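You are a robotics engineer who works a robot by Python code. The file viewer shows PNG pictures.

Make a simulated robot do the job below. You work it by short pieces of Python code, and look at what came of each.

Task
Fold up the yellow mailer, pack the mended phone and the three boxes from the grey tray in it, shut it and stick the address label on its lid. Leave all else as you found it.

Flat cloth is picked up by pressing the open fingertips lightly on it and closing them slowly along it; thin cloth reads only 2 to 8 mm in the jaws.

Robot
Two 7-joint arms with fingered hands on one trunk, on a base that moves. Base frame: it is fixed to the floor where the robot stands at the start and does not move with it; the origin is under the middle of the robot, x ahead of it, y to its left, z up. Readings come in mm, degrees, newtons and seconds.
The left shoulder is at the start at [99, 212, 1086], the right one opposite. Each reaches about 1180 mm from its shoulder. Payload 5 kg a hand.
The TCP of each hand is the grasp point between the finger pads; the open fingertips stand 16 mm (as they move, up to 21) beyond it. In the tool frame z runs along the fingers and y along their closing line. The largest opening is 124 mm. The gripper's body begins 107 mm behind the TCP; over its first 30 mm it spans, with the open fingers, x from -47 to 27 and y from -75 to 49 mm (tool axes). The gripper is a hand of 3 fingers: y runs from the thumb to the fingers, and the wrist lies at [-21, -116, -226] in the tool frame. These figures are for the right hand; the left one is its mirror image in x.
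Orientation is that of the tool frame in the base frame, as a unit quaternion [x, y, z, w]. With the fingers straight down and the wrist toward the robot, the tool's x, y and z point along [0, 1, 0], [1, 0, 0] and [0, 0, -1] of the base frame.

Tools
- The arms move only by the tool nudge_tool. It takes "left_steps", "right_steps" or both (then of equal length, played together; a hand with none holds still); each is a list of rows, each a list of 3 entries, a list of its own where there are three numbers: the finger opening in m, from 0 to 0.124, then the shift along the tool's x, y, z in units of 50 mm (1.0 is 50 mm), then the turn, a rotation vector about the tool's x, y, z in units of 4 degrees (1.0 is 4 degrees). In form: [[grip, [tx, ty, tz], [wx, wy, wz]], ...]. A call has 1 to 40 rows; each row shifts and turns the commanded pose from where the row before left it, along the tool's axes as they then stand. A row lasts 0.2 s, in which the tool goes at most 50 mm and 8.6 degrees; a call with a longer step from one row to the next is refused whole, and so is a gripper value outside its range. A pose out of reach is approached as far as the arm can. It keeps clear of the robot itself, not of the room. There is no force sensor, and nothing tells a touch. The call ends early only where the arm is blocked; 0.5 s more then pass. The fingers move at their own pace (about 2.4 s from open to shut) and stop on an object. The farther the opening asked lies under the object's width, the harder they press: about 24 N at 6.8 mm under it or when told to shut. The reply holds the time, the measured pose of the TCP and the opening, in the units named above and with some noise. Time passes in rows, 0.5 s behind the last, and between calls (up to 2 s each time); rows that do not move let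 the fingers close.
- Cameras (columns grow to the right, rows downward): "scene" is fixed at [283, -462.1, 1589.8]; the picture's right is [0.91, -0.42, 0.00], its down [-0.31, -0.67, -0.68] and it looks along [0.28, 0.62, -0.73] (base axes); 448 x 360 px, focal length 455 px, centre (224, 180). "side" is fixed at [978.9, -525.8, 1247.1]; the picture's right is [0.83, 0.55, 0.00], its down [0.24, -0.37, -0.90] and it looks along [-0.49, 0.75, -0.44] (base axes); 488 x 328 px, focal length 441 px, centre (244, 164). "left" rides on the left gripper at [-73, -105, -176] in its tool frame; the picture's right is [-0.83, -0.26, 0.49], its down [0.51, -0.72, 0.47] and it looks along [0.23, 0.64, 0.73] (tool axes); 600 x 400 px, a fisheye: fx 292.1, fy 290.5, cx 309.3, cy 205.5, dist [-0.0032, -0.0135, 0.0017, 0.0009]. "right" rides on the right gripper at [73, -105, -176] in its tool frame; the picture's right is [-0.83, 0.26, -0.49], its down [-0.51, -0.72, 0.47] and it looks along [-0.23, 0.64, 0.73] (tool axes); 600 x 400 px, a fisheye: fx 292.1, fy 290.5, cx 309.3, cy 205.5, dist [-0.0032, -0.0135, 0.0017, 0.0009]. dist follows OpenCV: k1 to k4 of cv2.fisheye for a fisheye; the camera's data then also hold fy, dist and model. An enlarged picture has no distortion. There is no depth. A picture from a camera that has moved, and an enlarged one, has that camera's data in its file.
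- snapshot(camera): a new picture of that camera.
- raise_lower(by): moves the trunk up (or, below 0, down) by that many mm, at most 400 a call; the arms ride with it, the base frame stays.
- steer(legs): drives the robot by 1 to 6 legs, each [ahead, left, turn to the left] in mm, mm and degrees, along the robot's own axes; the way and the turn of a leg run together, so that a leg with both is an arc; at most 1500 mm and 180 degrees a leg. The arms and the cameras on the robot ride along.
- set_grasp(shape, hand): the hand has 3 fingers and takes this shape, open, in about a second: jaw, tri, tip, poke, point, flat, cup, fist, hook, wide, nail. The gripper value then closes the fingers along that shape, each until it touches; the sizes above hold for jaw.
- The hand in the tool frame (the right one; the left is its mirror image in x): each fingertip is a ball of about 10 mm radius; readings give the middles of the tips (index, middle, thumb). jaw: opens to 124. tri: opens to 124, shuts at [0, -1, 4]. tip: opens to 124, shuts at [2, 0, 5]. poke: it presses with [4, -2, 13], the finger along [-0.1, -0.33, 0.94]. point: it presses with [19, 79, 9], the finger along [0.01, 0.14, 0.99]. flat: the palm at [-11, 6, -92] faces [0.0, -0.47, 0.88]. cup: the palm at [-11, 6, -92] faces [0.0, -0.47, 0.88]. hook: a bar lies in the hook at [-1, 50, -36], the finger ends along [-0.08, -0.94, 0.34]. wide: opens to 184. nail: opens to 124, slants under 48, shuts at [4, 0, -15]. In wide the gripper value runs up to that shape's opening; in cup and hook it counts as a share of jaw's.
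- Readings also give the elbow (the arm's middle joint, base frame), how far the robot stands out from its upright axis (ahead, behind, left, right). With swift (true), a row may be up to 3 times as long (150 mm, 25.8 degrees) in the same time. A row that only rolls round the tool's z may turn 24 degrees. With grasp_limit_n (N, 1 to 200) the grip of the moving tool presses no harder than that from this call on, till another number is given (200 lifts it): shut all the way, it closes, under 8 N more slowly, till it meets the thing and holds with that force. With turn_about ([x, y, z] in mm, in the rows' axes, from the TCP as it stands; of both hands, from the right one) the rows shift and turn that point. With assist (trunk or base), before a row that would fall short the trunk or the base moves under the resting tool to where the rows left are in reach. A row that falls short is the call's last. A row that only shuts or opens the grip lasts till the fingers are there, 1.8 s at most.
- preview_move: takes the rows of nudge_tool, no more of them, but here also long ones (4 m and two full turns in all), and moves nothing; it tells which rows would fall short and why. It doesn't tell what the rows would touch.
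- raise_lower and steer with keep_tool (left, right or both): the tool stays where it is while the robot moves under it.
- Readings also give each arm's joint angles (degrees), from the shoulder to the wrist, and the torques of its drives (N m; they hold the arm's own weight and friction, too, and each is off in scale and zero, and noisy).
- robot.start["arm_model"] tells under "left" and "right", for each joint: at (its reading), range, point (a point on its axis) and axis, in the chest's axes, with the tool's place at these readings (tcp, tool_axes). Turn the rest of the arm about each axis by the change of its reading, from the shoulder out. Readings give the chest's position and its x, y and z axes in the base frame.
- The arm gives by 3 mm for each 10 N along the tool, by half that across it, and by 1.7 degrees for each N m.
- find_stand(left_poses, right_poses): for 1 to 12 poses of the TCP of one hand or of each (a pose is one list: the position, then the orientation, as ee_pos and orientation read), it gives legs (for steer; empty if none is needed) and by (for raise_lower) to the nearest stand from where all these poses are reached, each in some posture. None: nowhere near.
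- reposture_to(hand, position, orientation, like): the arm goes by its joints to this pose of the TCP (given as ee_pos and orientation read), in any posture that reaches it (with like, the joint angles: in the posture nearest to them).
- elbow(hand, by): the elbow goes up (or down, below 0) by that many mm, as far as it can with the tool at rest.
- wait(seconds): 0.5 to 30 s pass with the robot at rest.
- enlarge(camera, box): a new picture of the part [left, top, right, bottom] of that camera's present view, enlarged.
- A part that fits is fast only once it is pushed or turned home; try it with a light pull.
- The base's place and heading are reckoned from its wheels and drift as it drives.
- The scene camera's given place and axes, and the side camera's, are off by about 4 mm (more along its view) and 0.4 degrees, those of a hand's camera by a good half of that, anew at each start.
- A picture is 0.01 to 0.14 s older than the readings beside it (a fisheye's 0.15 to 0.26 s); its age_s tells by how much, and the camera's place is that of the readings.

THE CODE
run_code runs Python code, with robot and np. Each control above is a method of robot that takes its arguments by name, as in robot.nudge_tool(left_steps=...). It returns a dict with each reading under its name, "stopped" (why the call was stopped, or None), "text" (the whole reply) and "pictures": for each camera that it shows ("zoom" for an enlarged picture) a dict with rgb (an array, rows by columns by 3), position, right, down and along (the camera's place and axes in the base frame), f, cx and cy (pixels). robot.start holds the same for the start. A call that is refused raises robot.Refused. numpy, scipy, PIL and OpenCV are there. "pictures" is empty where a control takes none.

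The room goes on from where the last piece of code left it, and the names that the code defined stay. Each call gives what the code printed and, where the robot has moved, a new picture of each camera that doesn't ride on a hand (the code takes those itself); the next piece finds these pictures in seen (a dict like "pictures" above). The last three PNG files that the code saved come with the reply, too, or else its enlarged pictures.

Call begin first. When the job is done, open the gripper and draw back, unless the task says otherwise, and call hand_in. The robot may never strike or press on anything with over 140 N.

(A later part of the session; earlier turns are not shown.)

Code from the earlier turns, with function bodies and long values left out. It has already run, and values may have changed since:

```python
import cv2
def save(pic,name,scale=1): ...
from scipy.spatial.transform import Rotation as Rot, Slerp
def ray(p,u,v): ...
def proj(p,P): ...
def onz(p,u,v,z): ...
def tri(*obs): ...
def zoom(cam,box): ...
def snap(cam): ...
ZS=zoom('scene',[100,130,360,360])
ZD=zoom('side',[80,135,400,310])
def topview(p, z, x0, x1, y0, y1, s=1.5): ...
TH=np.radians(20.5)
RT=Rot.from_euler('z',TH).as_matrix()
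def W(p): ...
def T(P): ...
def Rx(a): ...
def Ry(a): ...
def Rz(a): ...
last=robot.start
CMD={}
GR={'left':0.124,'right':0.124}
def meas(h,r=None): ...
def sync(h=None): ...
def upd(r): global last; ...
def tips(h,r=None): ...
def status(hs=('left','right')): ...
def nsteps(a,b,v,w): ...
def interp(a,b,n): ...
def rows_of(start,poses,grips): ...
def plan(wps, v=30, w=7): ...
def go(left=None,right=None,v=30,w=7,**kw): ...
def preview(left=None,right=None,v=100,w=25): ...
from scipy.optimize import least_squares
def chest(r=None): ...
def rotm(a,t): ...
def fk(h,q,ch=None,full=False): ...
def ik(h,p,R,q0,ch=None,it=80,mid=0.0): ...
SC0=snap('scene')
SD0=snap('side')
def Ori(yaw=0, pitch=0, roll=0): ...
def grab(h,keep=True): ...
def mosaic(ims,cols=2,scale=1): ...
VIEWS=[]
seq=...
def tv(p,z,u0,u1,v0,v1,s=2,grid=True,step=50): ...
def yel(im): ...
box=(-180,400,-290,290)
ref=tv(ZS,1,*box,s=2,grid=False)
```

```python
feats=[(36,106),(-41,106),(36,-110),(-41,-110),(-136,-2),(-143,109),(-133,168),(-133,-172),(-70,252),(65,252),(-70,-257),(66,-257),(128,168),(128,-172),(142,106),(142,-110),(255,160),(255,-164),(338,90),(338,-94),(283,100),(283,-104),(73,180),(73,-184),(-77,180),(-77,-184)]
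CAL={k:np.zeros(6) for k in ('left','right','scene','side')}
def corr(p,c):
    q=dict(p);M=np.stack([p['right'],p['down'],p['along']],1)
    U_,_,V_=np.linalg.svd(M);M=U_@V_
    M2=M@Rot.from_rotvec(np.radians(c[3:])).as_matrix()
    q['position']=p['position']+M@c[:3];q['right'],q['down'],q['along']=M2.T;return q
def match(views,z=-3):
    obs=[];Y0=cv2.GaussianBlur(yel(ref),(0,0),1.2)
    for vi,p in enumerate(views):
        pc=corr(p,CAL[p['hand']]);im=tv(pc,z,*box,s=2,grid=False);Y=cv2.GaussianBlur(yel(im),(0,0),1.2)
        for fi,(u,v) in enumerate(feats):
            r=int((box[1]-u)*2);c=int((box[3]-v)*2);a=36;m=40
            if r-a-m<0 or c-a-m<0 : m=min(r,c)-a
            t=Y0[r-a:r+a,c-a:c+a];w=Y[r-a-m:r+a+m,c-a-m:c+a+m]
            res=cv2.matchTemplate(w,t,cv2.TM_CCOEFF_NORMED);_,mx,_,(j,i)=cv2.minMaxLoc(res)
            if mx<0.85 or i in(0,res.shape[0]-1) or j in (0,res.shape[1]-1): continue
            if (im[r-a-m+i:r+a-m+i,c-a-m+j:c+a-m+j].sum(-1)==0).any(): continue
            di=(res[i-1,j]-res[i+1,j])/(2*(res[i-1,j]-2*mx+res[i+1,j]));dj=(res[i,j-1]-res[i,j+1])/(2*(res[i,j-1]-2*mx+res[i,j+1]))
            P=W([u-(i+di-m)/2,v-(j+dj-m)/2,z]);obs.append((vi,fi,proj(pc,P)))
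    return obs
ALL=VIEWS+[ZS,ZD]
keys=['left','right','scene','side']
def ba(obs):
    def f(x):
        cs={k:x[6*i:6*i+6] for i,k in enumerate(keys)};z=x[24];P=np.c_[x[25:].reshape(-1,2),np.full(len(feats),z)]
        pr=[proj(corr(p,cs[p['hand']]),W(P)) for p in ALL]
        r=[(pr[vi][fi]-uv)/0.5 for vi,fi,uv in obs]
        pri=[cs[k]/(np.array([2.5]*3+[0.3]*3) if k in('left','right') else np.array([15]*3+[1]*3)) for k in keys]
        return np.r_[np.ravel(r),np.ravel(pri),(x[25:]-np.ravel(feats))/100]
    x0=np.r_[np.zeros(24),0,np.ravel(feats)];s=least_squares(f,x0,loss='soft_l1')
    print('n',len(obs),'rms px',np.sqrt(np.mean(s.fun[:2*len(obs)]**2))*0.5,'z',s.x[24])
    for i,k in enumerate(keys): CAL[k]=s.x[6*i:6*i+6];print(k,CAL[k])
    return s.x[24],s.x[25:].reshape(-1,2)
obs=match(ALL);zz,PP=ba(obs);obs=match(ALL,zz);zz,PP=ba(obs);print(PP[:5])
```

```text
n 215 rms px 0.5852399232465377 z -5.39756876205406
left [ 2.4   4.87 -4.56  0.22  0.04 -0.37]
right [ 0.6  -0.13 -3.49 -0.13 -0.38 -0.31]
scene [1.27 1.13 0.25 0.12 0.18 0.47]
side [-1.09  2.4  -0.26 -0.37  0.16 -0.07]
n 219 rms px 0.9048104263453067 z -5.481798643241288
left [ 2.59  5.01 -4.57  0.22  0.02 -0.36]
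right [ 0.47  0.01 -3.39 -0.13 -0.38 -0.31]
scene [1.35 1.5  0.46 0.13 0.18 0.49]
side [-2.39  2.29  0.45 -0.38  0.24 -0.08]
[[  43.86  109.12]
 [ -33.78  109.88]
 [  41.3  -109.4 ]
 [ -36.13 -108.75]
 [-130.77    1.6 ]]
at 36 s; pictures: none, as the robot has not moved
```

```python
def C(p): return corr(p,CAL[p['hand']])
def cam(name):
    p=snap(name);p['hand']=name;return C(p)
def czoom(name,box):
    p=zoom(name,box);p['hand']=name;return C(p)
def look(name,P,half,scale=2,fn=None):
    # enlarged picture around table point P, half-size in mm
    p=cam(name);uv=proj(p,W(P));d=np.linalg.norm(W(P)-p['position']);h=half/d*p['f']
    H,Wd=p['rgb'].shape[:2];hw=h*Wd/H
    cx=np.clip(uv[0],hw,Wd-hw);cy=np.clip(uv[1],h,H-h)
    z=czoom(name,[max(0,cx-hw),max(0,cy-h),min(Wd,cx+hw),min(H,cy+h)])
    if fn: save(z,fn,scale)
    return z
def shape(h,s):
    r=upd(robot.set_grasp(shape=s,hand=h));GR[h]=min(r[h+'_grip_width'],124)/1000;print(h,s,r[h+'_grip_width'],r[h+'_fingertips'])
def grip(left=None,right=None,n=2,**kw):
    a={}
    for h,g in (('left',left),('right',right)):
        if g is not None: GR[h]=g;a[h+'_steps']=[[g,[0,0,0],[0,0,0]]]*n
    r=upd(robot.nudge_tool(**a,**kw));return r
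go(right=[((50,-200,100),Ori(0,0))])
shape('right','nail')
ims=[]
for g in (0.08,0.045,0.02,0.0):
    r=grip(right=g);print(g,r['right_grip_width'],r['right_fingertips'],r['time_s'])
    ims.append(look('side',(50,-200,110),60))
save(mosaic(ims),'a.png',1.3)
print(robot.preview_move(right_steps=[[0.0,[0,0,0],[0,0,0]]])['text'],W(tips('right')))
```

```text
right nail 115.8 [[1.6, 70.8, 2.3], [-13.0, -3.6, -50.3], [-0.3, -71.9, 1.3]]
0.08 80.1 [[0.1, 48.9, 4.6], [-12.7, -4.0, -56.4], [0.5, -51.5, 3.8]] 40.6
0.045 50.7 [[2.7, 33.3, -12.4], [-12.7, -4.0, -56.4], [2.3, -33.1, -15.3]] 41.9
0.02 20.9 [[5.2, 20.1, -14.9], [-12.7, -4.0, -56.4], [3.0, -20.9, -17.1]] 43.7
0.0 0.1 [[6.7, 6.1, -14.2], [-13.1, -5.3, -59.9], [3.0, -8.9, -17.0]] 45.5
every row is in reach
right fingertips at the last pose, as now bent (base frame): [[609.0, -107.0, 900.0], [605.0, -129.0, 946.0], [596.0, -116.0, 903.0]] [[ 607.71 -107.41  900.03]
 [ 603.66 -129.99  945.68]
 [ 594.92 -116.1   902.75]]
at 45 s; pictures: scene, side, a.png
```

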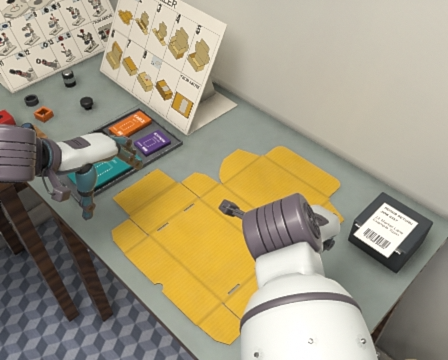

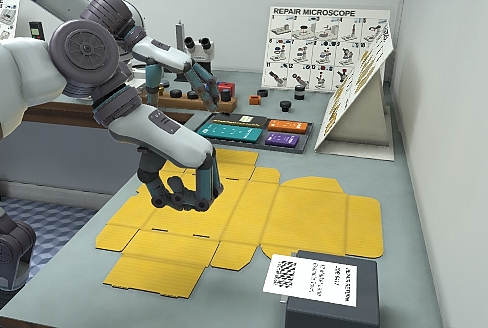

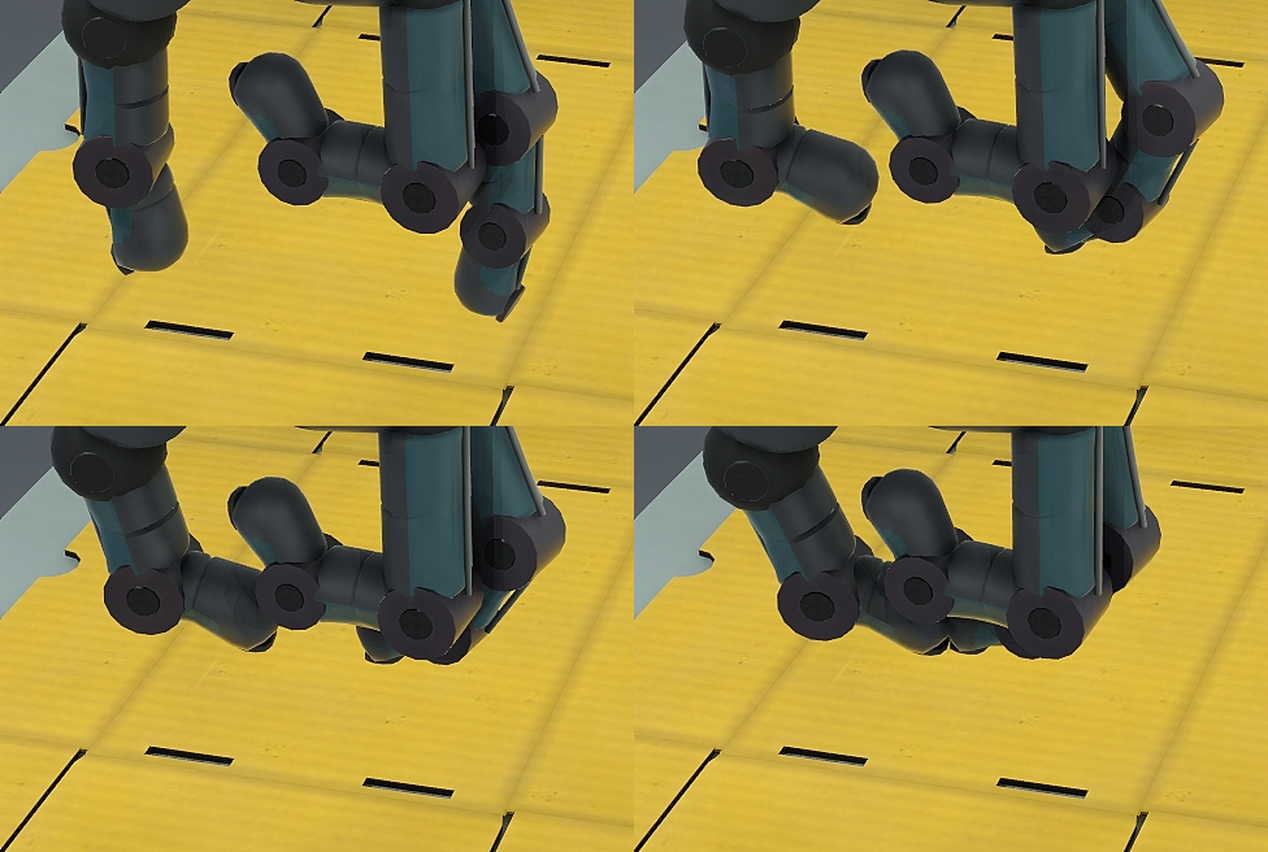

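```python
go(right=[((-100,-350,300),Ori(0,20),0.0)],left=[((-90,250,220),Ori(0,10))])
status()
def repost(h,p,R,like=None):
    a=dict(hand=h,position=[float(x) for x in W(p)],orientation=[float(x) for x in Rot.from_matrix(RT@R).as_quat()])
    if like is not None: a['like']=[float(x) for x in like]
    r=upd(robot.reposture_to(**a)); CMD[h]=(np.array(p,float),R); return r
q=np.array(last['right_joint angles']);q2=q.copy();q2[4]+=180;q2[5]*=-1;q2[6]+=180;print(q2)
for t in np.linspace(0,1,9):
    p,R=fk('right',q+(q2-q)*t);print(p.round())
```

```text
left pos [-89.68 252.71 221.2 ] err [0.32 2.71 1.2 ] rerr [ 0.29 -0.11  0.3 ] grip 123.8 jaw
   joints [55.9, 56.8, -36.2, 138.6, 29.9, -87.7, 57.9] elbow [-452.  633.  274.]
right pos [ -99.34 -349.65  300.2 ] err [0.66 0.35 0.2 ] rerr [ 0.01  0.07 -0.33] grip 0.1 nail
   joints [67.6, 93.2, -49.0, 137.7, -142.1, 50.6, -113.9] elbow [-623. -656.  510.]
[ 67.6  93.2 -49.  137.7  37.9 -50.6  66.1]
[ -99. -350.  300.]
[-127. -249.  313.]
[-137. -187.  375.]
[-119. -179.  446.]
[ -83. -215.  487.]
[ -50. -272.  480.]
[ -38. -321.  432.]
[ -55. -348.  364.]
[ -99. -350.  300.]
at 49 s; pictures: scene, side
```

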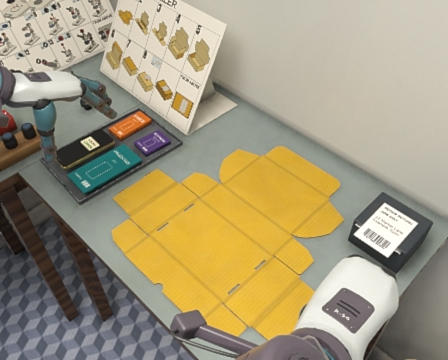

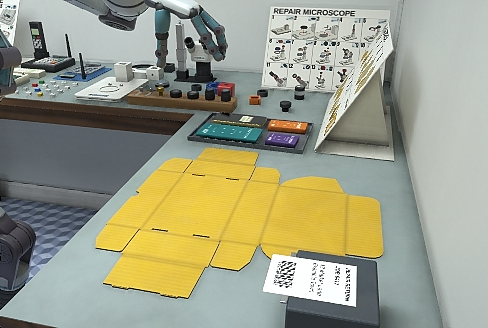

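```python
try:
    repost('right',(-100,-350,300),Ori(0,20),like=q2)
except robot.Refused as e:
    print('refused',e)
    go(right=[((-100,-350,300),Ori(0,45))]);q=np.array(last['right_joint angles']);q2=q.copy();q2[4]+=180;q2[5]*=-1;q2[6]+=180;print(q2)
    repost('right',(-100,-350,300),Ori(0,45),like=q2)
upd(robot.elbow(hand='left',by=120))
status()
save(look('side',(250,330,100),170),'a.png',2)
save(look('scene',(250,420,100),200),'b.png',2)
```

```text
left pos [-90.12 252.66 221.1 ] err [-0.12  2.66  1.1 ] rerr [ 0.2   0.08 -0.13] grip 123.8 jaw
   joints [83.6, 67.1, -68.0, 138.7, 33.8, -78.4, 72.2] elbow [-431.  674.  393.]
right pos [ -99.6  -349.77  300.1 ] err [0.4  0.23 0.1 ] rerr [-0.16  0.25 -0.1 ] grip 0.1 nail
   joints [63.2, 93.7, -44.2, 137.7, 38.6, -50.1, 65.8] elbow [-623. -655.  514.]
at 60 s; pictures: scene, side, a.png, b.png
```

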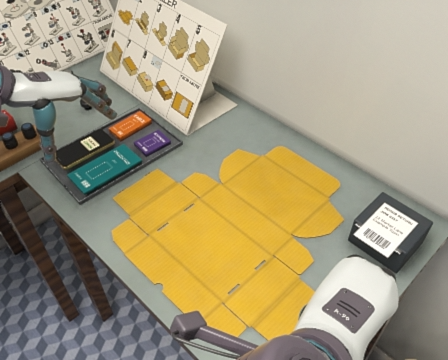

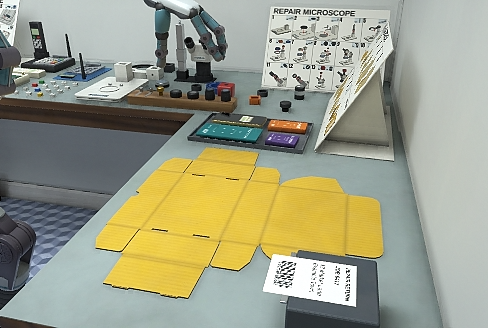

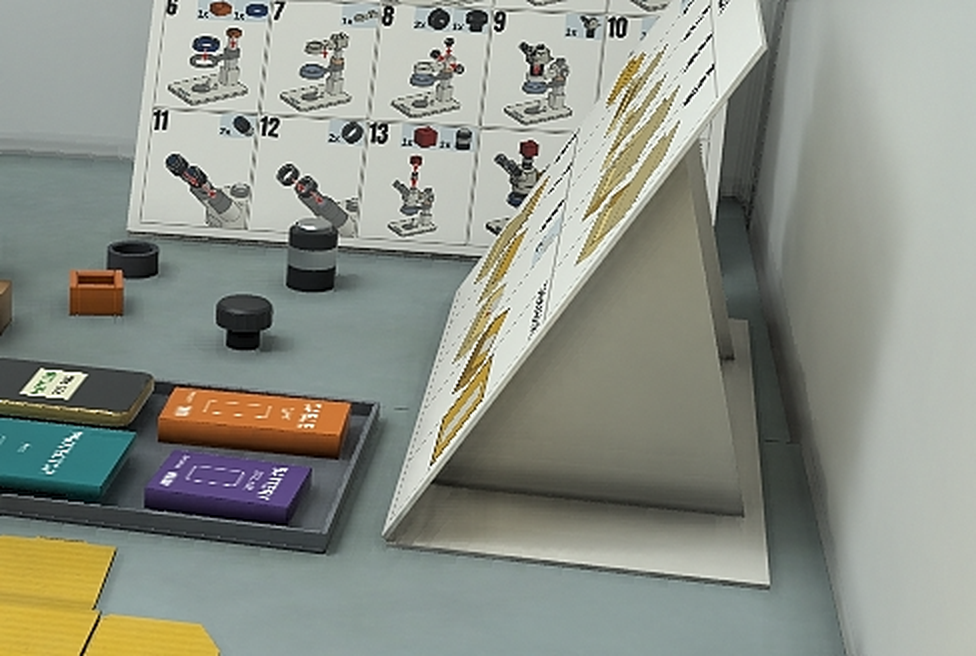

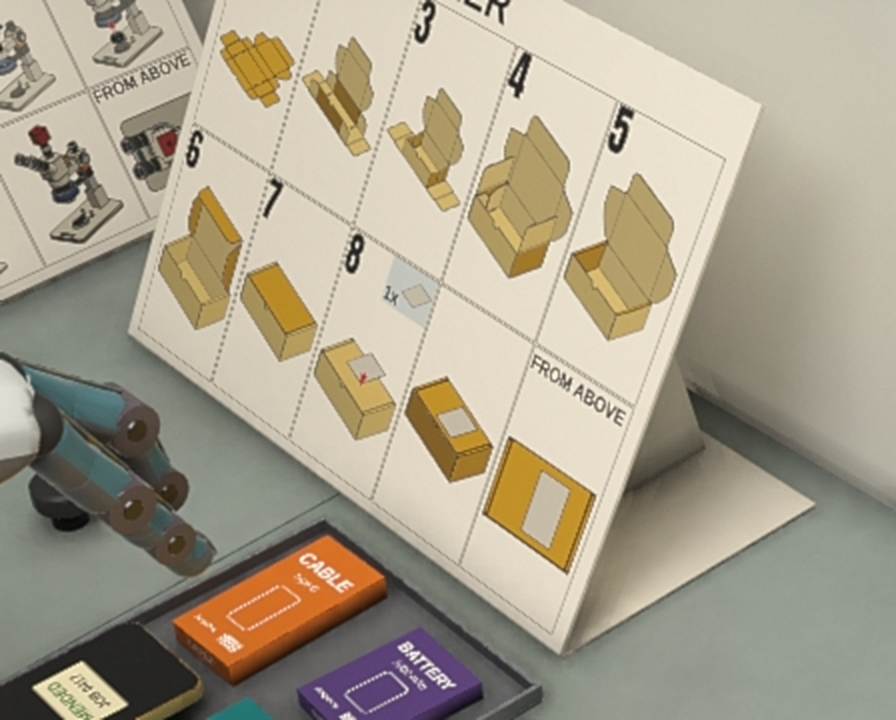

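```python
def jac(h,r=None):
    r=r or last
    p,R,P,AX=fk(h,r[h+'_joint angles'],chest(r),True); return np.cross(AX,p-P).T/1000,AX.T
def force(h,tau0,r=None):
    r=r or last;Jv,Jw=jac(h,r);d=np.array(r[h+'_joint torques'])-tau0
    return -np.linalg.lstsq(Jv.T,d,rcond=None)[0]
def cmdtips(h):
    r=robot.preview_move(**{h+'_steps':[[GR[h],[0,0,0],[0,0,0]]]});return T(np.array(r[h+' fingertips at the last pose, as now bent (base frame)']))
go(left=[((10,60,120),Ori(-30,0),0.04),((10,60,30),None)])
sync('left')
for z in (24,20,17,14,12,10,8,6,4):
    go(left=[((10,60,z),None)])
    if z==20: tau0=np.array(last['left_joint torques'])
    print(z,meas('left')[0],tips('left')[:,2],last['left_grip_width'],np.array(last['left_joint torques']),force('left',tau0) if z<=20 else '')
    if meas('left')[0][2]-z>3: break
print(cmdtips('left'),tips('left'))
```

```text
24 [ 9.02 60.68 21.7 ] [16.76 16.49 18.  ] 40.3 [38.24  4.74 17.35  8.18 -0.42  1.37 -0.03] 
20 [10.72 61.22 17.7 ] [12.78 12.55 13.96] 40.3 [38.54  4.3  17.64  8.63 -0.53  1.33  0.02] [-0. -0. -0.]
17 [ 9.56 61.55 16.3 ] [11.38 11.15 12.56] 40.3 [37.65  4.43 17.82  8.62 -0.5   1.36 -0.01] [ 0.3  -0.09  0.45]
14 [ 9.5  61.68 12.4 ] [7.48 7.25 8.66] 40.3 [37.38  4.48 17.33  7.94 -0.32  1.33 -0.02] [-0.68  0.19  1.86]
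12 [ 9.28 61.65 12.2 ] [7.28 7.05 8.46] 40.3 [35.93  3.99 15.69  7.29 -0.25  0.86 -0.09] [-1.28  1.11  4.99]
10 [ 9.97 61.5  12.4 ] [7.34 7.27 8.61] 38.7 [31.99  4.22 13.18  7.14  0.23  0.64 -0.13] [0.81 1.04 8.97]
8 [ 9.47 61.58 12.3 ] [7.37 7.28 8.38] 38.9 [30.53  3.66 11.8   6.02  0.16  0.56 -0.2 ] [-1.15  2.55 12.92]
[[ 31.    39.23   1.  ]
 [ 42.22  60.66   1.  ]
 [-16.09  76.05   2.  ]] [[ 30.15  39.64   7.37]
 [ 42.    60.51   7.28]
 [-17.27  76.44   8.38]]
at 70 s; pictures: scene, side
```

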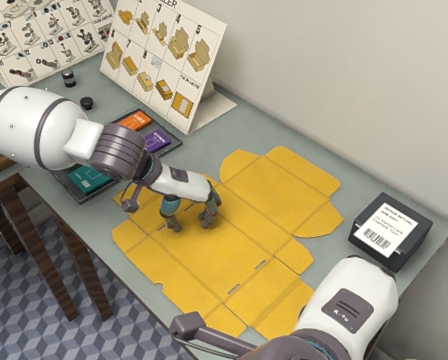

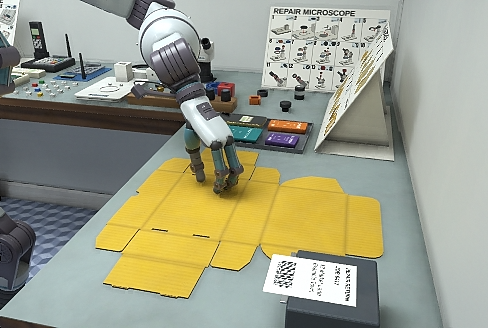

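```python
def sync(h=None):
    for k in ([h] if h else ['left','right']):
        out=[]
        for t in ([0,0,0],[14,0,0],[0,14,0],[0,0,14]):
            r=robot.preview_move(**{k+'_steps':[[GR[k],t,[0,0,0]]]})
            out.append(T(np.array(r[k+' fingertips at the last pose, as now bent (base frame)'])).mean(0))
        M=np.stack([o-out[0] for o in out[1:]],1)/700;U_,_,V_=np.linalg.svd(M);R=U_@V_
        p=np.mean([out[0]]+[out[i+1]-700*R[:,i] for i in range(3)],0)-R@np.array(last[k+'_fingertips']).mean(0)
        CMD[k]=(p,R)
old=dict(CMD);sync()
for h in CMD: print(h,CMD[h][0],old[h][0],np.degrees(Rot.from_matrix(CMD[h][1]@old[h][1].T).as_rotvec()))
ZT=-3.5
def ba2(obs):
    def f(x):
        cs={k:x[6*i:6*i+6] for i,k in enumerate(keys)};z=x[24];P=np.c_[x[25:].reshape(-1,2),np.full(len(feats),z)]
        pr=[proj(corr(p,cs[p['hand']]),W(P)) for p in ALL]
        r=[(pr[vi][fi]-uv)/0.7 for vi,fi,uv in obs]
        pri=[cs[k]/(np.array([2.]*3+[0.3]*3) if k in('left','right') else np.array([15]*3+[1]*3)) for k in keys]
        return np.r_[np.ravel(r),np.ravel(pri),(x[25:]-np.ravel(feats))/100,[(z-ZT)/0.5]*10]
    x0=np.r_[np.ravel([CAL[k] for k in keys]),ZT,np.ravel(feats)];s=least_squares(f,x0,loss='soft_l1')
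    print('n',len(obs),'med px',np.median(np.abs(s.fun[:2*len(obs)]))*0.7,'z',s.x[24])
    for i,k in enumerate(keys): CAL[k]=s.x[6*i:6*i+6];print(k,CAL[k])
    return s.x[24],s.x[25:].reshape(-1,2)
zz,PP=ba2(obs);print(PP[:5])
def draw(p,pts,col=(255,0,0),scale=2,lines=False,im=None):
    if im is None: im=cv2.resize(p['rgb'],None,fx=scale,fy=scale,interpolation=cv2.INTER_CUBIC)
    uv=proj(p,W(np.array(pts,float)))*scale
    for a in uv: cv2.drawMarker(im,tuple(int(round(x)) for x in a),col,cv2.MARKER_CROSS,9,1)
    if lines: cv2.polylines(im,[uv.round().astype(np.int32)],False,col,1,cv2.LINE_AA)
    return im
z1=look('side',(10,60,20),70);z2=look('scene',(10,60,20),70)
save(mosaic([draw(z1,tips('left'),scale=1.5),draw(z2,tips('left'),scale=1.5)]),'a.png')
```

```text
left [10.31 61.72  6.04] [10. 60.  8.] [-0.1   0.13 -0.05]
right [ -99.96 -349.86  299.83] [-100. -350.  300.] [-0.01  0.01 -0.01]
n 219 med px 0.22229513232296938 z -3.571328418985579
left [ 1.71  3.93 -5.94  0.2   0.01 -0.34]
right [ 1.06 -0.77 -4.73 -0.11 -0.35 -0.29]
scene [ 0.41  0.46 -0.58  0.15  0.22  0.48]
side [-2.41  0.2  -0.44 -0.41  0.24 -0.08]
[[  43.93  109.15]
 [ -33.73  109.9 ]
 [  41.34 -109.24]
 [ -36.11 -108.59]
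 [-130.79    1.72]]
at 75 s; pictures: scene, side, a.png
```

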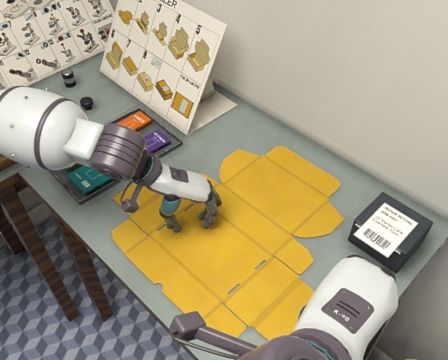

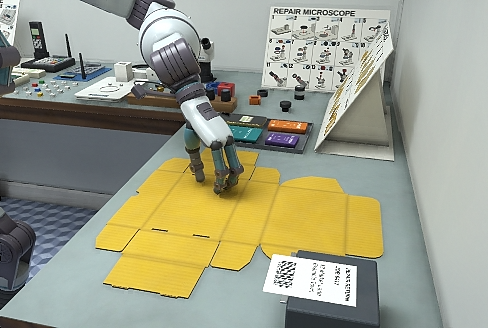

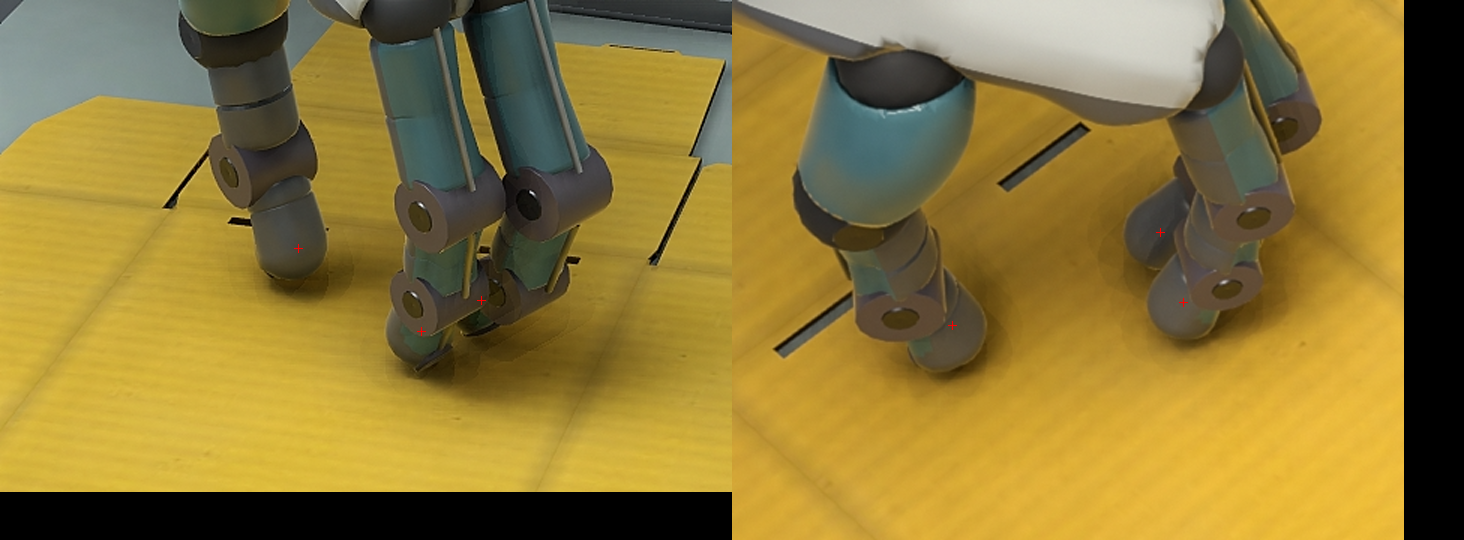

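```python
O=W([3.85,0.3,-6.5]);TH=TH-np.radians(0.6);RT=Rot.from_euler('z',TH).as_matrix();sync();status()
save(tv(C(VIEWS[5]),3,-10,370,-280,10,s=3.5,step=20),'a.png')
save(tv(C(VIEWS[7]),3,-200,100,-280,10,s=4,step=20),'b.png')
SC0['hand']='scene';SD0['hand']='side'
save(tv(C(SC0),0,-250,450,-450,800,s=1.2),'c.png')
```

```text
left pos [ 4.97 61.34 18.8 ] err [-0.56 -0.15  5.73] rerr [-0.16 -0.37  0.39] grip 38.9 jaw
   joints [80.2, 39.5, -79.6, 105.1, 38.1, -56.7, 43.3] elbow [-307.  518.  294.]
right pos [-100.66 -350.92  306.8 ] err [-0.52  0.31  0.47] rerr [-0.03  0.22  0.09] grip 0.1 nail
   joints [63.0, 93.5, -44.5, 137.6, 38.2, -50.1, 65.9] elbow [-620. -665.  521.]
at 77 s; pictures: scene, side, a.png, b.png, c.png
```

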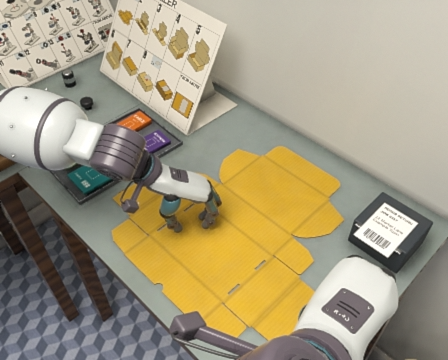

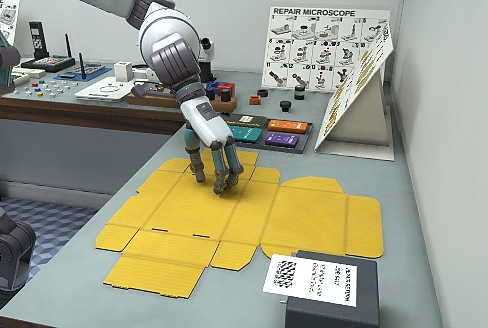

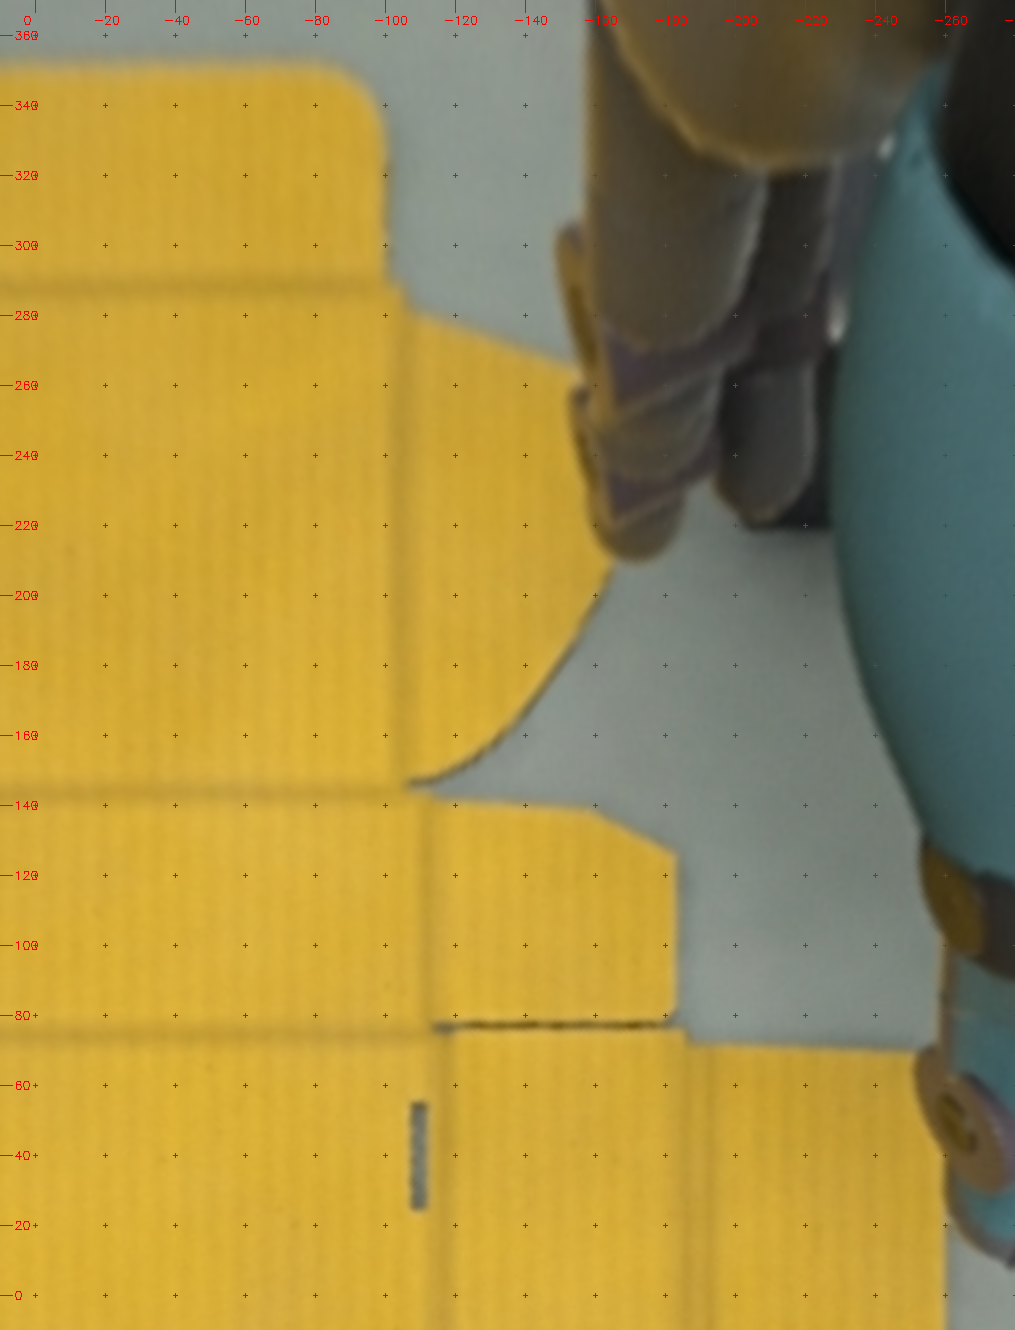

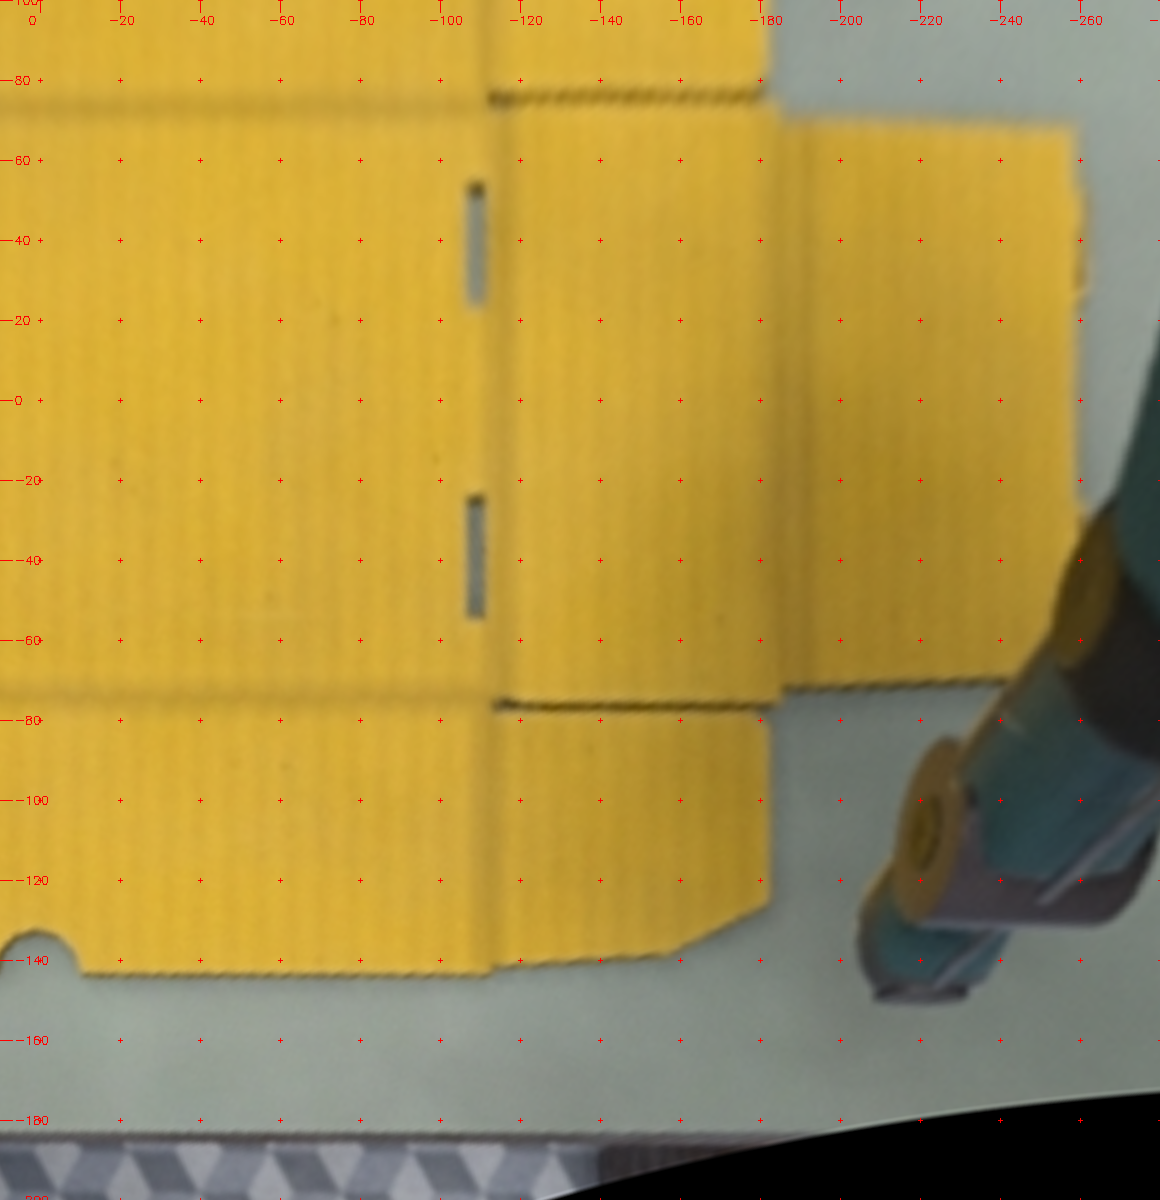

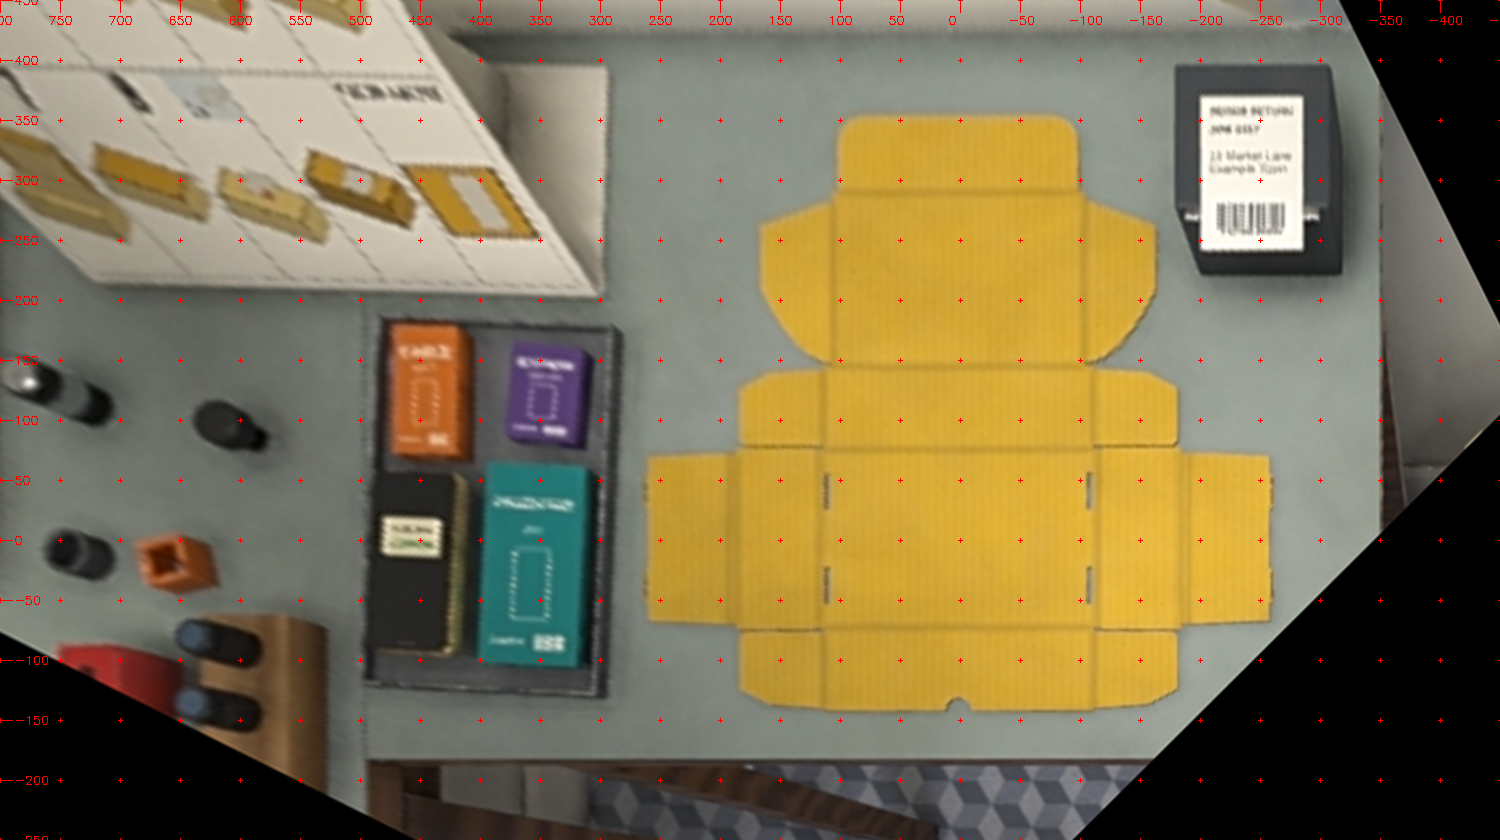

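```python
def Tm(R=np.eye(3),t=(0,0,0)):
    M=np.eye(4);M[:3,:3]=R;M[:3,3]=t;return M
def hinge(pt,ax,a):
    R=rotm(np.array(ax,float),np.radians(a));pt=np.array(pt,float);return Tm(R,pt-R@pt)
BOX=dict(u=0,v=0,yaw=0,F=0,B=0,lid=0,tuck=0,FL=0,FR=0,BL=0,BR=0,dL=0,dR=0,L=0,R=0,iL=0,iR=0)
HZ=1.5
def frames(b):
    M={'base':Tm(Rz(b['yaw']),(b['u'],b['v'],0))}
    M['F']=M['base']@hinge((-74,0,HZ),(0,1,0),b['F']);M['B']=M['base']@hinge((74,0,HZ),(0,-1,0),b['B'])
    M['lid']=M['B']@hinge((143.5,0,HZ),(0,-1,0),b['lid']);M['tuck']=M['lid']@hinge((288,0,HZ),(0,-1,0),b['tuck'])
    for n,s in (('L',1),('R',-1)):
        M['F'+n]=M['F']@hinge((0,112*s,HZ),(s,0,0),b['F'+n]);M['B'+n]=M['B']@hinge((0,112*s,HZ),(s,0,0),b['B'+n])
        M['d'+n]=M['lid']@hinge((0,105*s,HZ),(s,0,0),b['d'+n]);M[n]=M['base']@hinge((0,116*s,HZ),(s,0,0),b[n])
        M['s'+n]=M[n]@hinge((0,185*s,HZ),(s,0,0),b['i'+n]/2);M['i'+n]=M['s'+n]@hinge((0,192*s,HZ),(s,0,0),b['i'+n]/2)
    return M
POLY={'base':[(-74,-116),(-74,116),(74,116),(74,-116)],'F':[(-74,-112),(-143,-112),(-143,-11),(-132,0),(-143,11),(-143,112),(-74,112)],'B':[(74,-112),(143.5,-112),(143.5,112),(74,112)],
'lid':[(143.5,-105),(288,-105),(288,105),(143.5,105)],'tuck':[(288,-100),(332,-100),(346,-94),(352,-80),(352,80),(346,94),(332,100),(288,100)]}
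for n,s in (('L',1),('R',-1)):
    e=[(77.5,112),(77.5,182),(125,182),(138,158),(142,112)]
    POLY['F'+n]=[(-a,b*s) for a,b in e];POLY['B'+n]=[(a,b*s) for a,b in e]
    POLY['d'+n]=[(a,b*s) for a,b in [(146,105),(150,120),(164,139),(208,165),(261,165),(281,105)]]
    POLY[n]=[(a,b*s) for a,b in [(-76,116),(-76,185),(76,185),(76,116)]]
    POLY['s'+n]=[(a,b*s) for a,b in [(-71,185),(-71,192),(71,192),(71,185)]]
    POLY['i'+n]=[(a,b*s) for a,b in [(-71,192),(-69,259),(69,259),(71,192)]]
def bp(panel,u,v,z=HZ,b=None):
    return (frames(b or BOX)[panel]@np.array([u,v,z,1.]))[:3]
def overlay(p,b=None,scale=2,panels=None,col=(0,0,255),tipsof=()):
    b=b or BOX;M=frames(b);im=cv2.resize(p['rgb'],None,fx=scale,fy=scale,interpolation=cv2.INTER_CUBIC)
    for k in panels or POLY:
        P=np.array(POLY[k]+POLY[k][:1],float);P=np.concatenate([np.linspace(P[i],P[i+1],8) for i in range(len(P)-1)])
        Q=(np.c_[P,np.full(len(P),HZ),np.ones(len(P))]@M[k].T)[:,:3]
        cv2.polylines(im,[(proj(p,W(Q))*scale*16).round().astype(np.int32)],False,col,1,cv2.LINE_AA,4)
    for h in tipsof: draw(p,tips(h),scale=scale,im=im)
    return im
def at_tip(h,P,R,i=2,off=None):
    o=np.array(last[h+'_fingertips'][i]) if off is None else np.array(off,float)
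    return (np.array(P,float)-R@o,R)
go(left=[((5,61,40),None),((35,45,40),Ori(-55,0),0.03)])
go(left=[((35,45,22),None),((35,45,13),None)],v=10)
grip(right=0.11);print(last['right_fingertips'])
Rn=Ori(0,58)
wp=[at_tip('right',(-165,-70,150),Rn),at_tip('right',(-160,-60,35),Rn)]
print(preview(right=wp)['text'])
```

```text
[[-0.5, 59.8, 6.1], [-13.1, -4.2, -56.9], [-0.9, -65.8, 4.1]]
right hand would fall short: row 1, 2, 3, 4, 5, 6 (row 1: joint 4 at its end (1 is at the shoulder); short by 10.0 mm and 1.0 degrees; another posture of the arm reaches the last pose; with assist the robot looks for a place from which the rows are in reach)
right fingertips at the last pose, as now bent (base frame): [[424.0, -31.0, 921.0], [347.0, -73.0, 901.0], [361.0, -54.0, 816.0]]
at 84 s; pictures: scene, side
```

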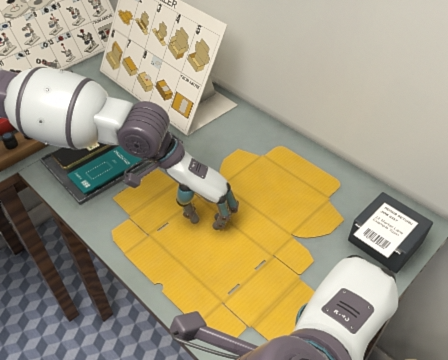

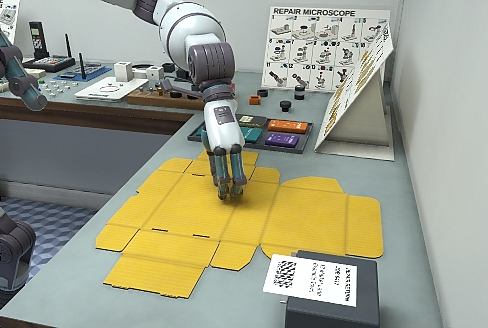

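```python
def pv(**k):
    r=preview(**k);t=[l for l in r['text'].split('\n') if 'fingertips' not in l];print(' | '.join(t)[:500]);return 'every row is in reach' in r['text']
wp=[((-60,-300,160),Ori(5,25)),at_tip('right',(-150,-130,70),Ori(10,45)),at_tip('right',(-162,-60,35),Ori(5,58))]
if pv(right=wp):
    go(right=wp);status()
    z=look('side',(-150,-60,20),50);save(overlay(z,tipsof=['right']),'a.png');save(overlay(cam('right'),tipsof=['right','left']),'b.png')
```

```text
every row is in reach
left pos [36.01 44.26 19.7 ] err [ 1.01 -0.74  6.7 ] rerr [ 0.03 -0.23  0.02] grip 30.0 jaw
   joints [86.7, 37.0, -84.3, 93.8, 65.9, -44.1, 3.5] elbow [-276.  500.  322.]
right pos [-131.6   -55.34   95.5 ] err [-0.79  1.03  2.53] rerr [-0.17 -0.01 -0.34] grip 112.2 nail
   joints [33.5, 45.6, -63.3, 127.9, -67.4, -64.1, 92.9] elbow [-558. -502.  152.]
at 88 s; pictures: scene, side, a.png, b.png
```

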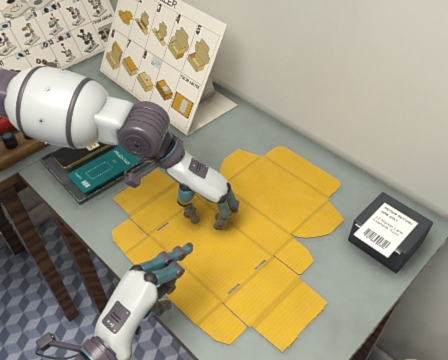

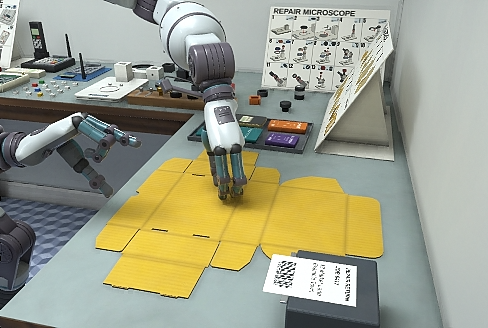

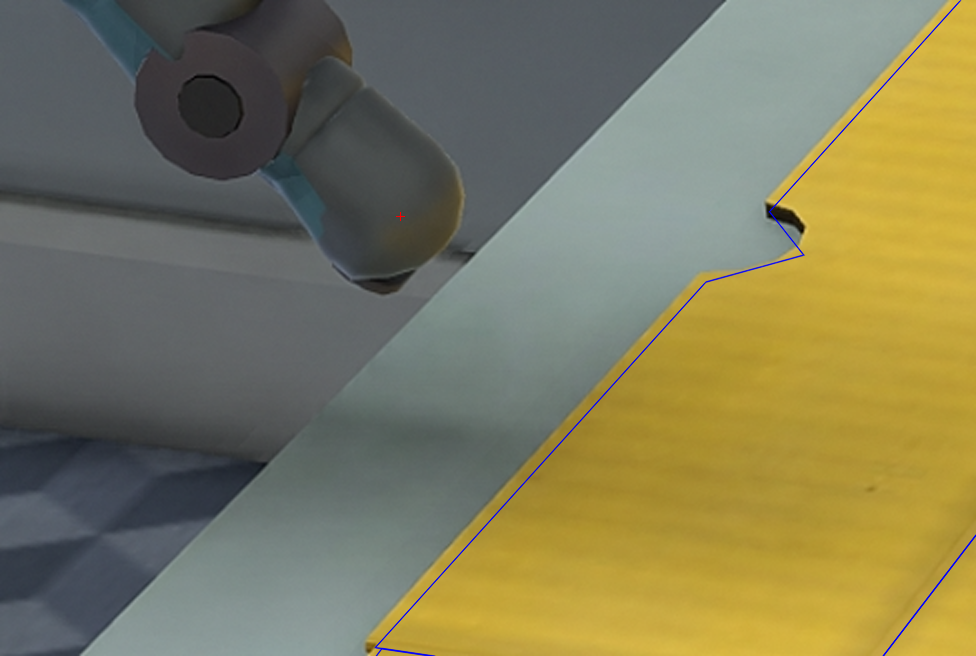

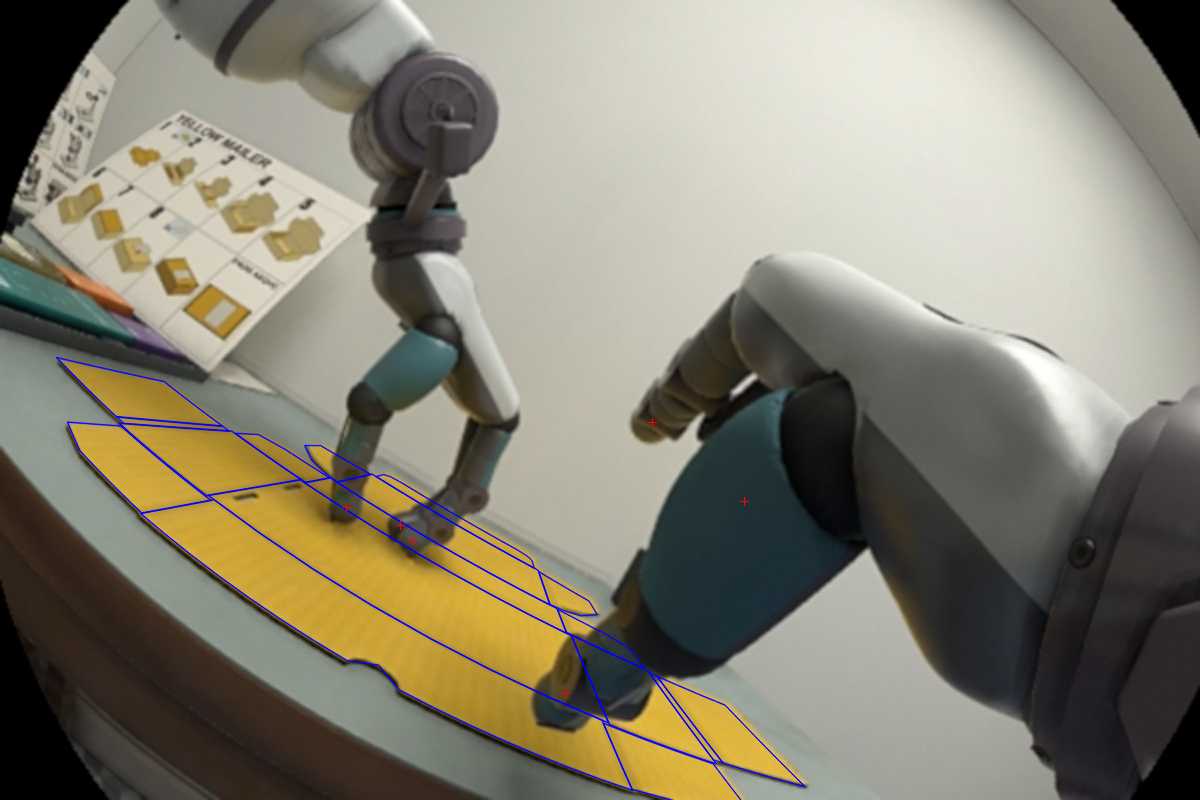

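```python
def tau(h): return np.array(last[h+'_joint torques'])
Rn=Ori(5,58);TH_OFF=np.array(last['right_fingertips'][2]);print(TH_OFF)
go(right=[at_tip('right',(-160,-60,20),Rn,off=TH_OFF)],v=10);t0=tau('right')
for z in (17,15,13,12,11,10,9,8):
    go(right=[at_tip('right',(-160,-60,z),Rn,off=TH_OFF)]);f=force('right',t0)
    print(z,tips('right')[2],last['right_fingertips'][2],f)
    if tips('right')[2][2]-z>2.5 and f[2]>3: break
z=look('side',(-150,-60,10),30);save(overlay(z,tipsof=['right']),'a.png')
save(look('right',(-150,-60,5),35),'b.png',1.5)
```

```text
[ -0.9 -65.8   4.1]
17 [-159.65  -60.36   18.32] [-0.9, -65.8, 4.1] [-1.35  0.02  1.61]
15 [-159.32  -59.02   16.18] [-0.9, -65.8, 4.1] [-2.6  -2.13  0.39]
13 [-160.29  -60.62   13.77] [-0.9, -65.8, 4.1] [-1.91  0.81  1.78]
12 [-160.15  -60.41   13.33] [-0.9, -65.8, 4.1] [-2.62 -0.72  0.81]
11 [-160.72  -60.29   12.59] [-0.9, -65.8, 4.1] [-4.91 -2.39  4.93]
10 [-161.29  -60.56   11.98] [-0.6, -65.8, 3.9] [-4.84 -0.72  4.79]
9 [-161.34  -60.58   12.06] [-0.6, -65.8, 3.9] [-2.53  1.52  4.58]
at 94 s; pictures: scene, side, a.png, b.png
```

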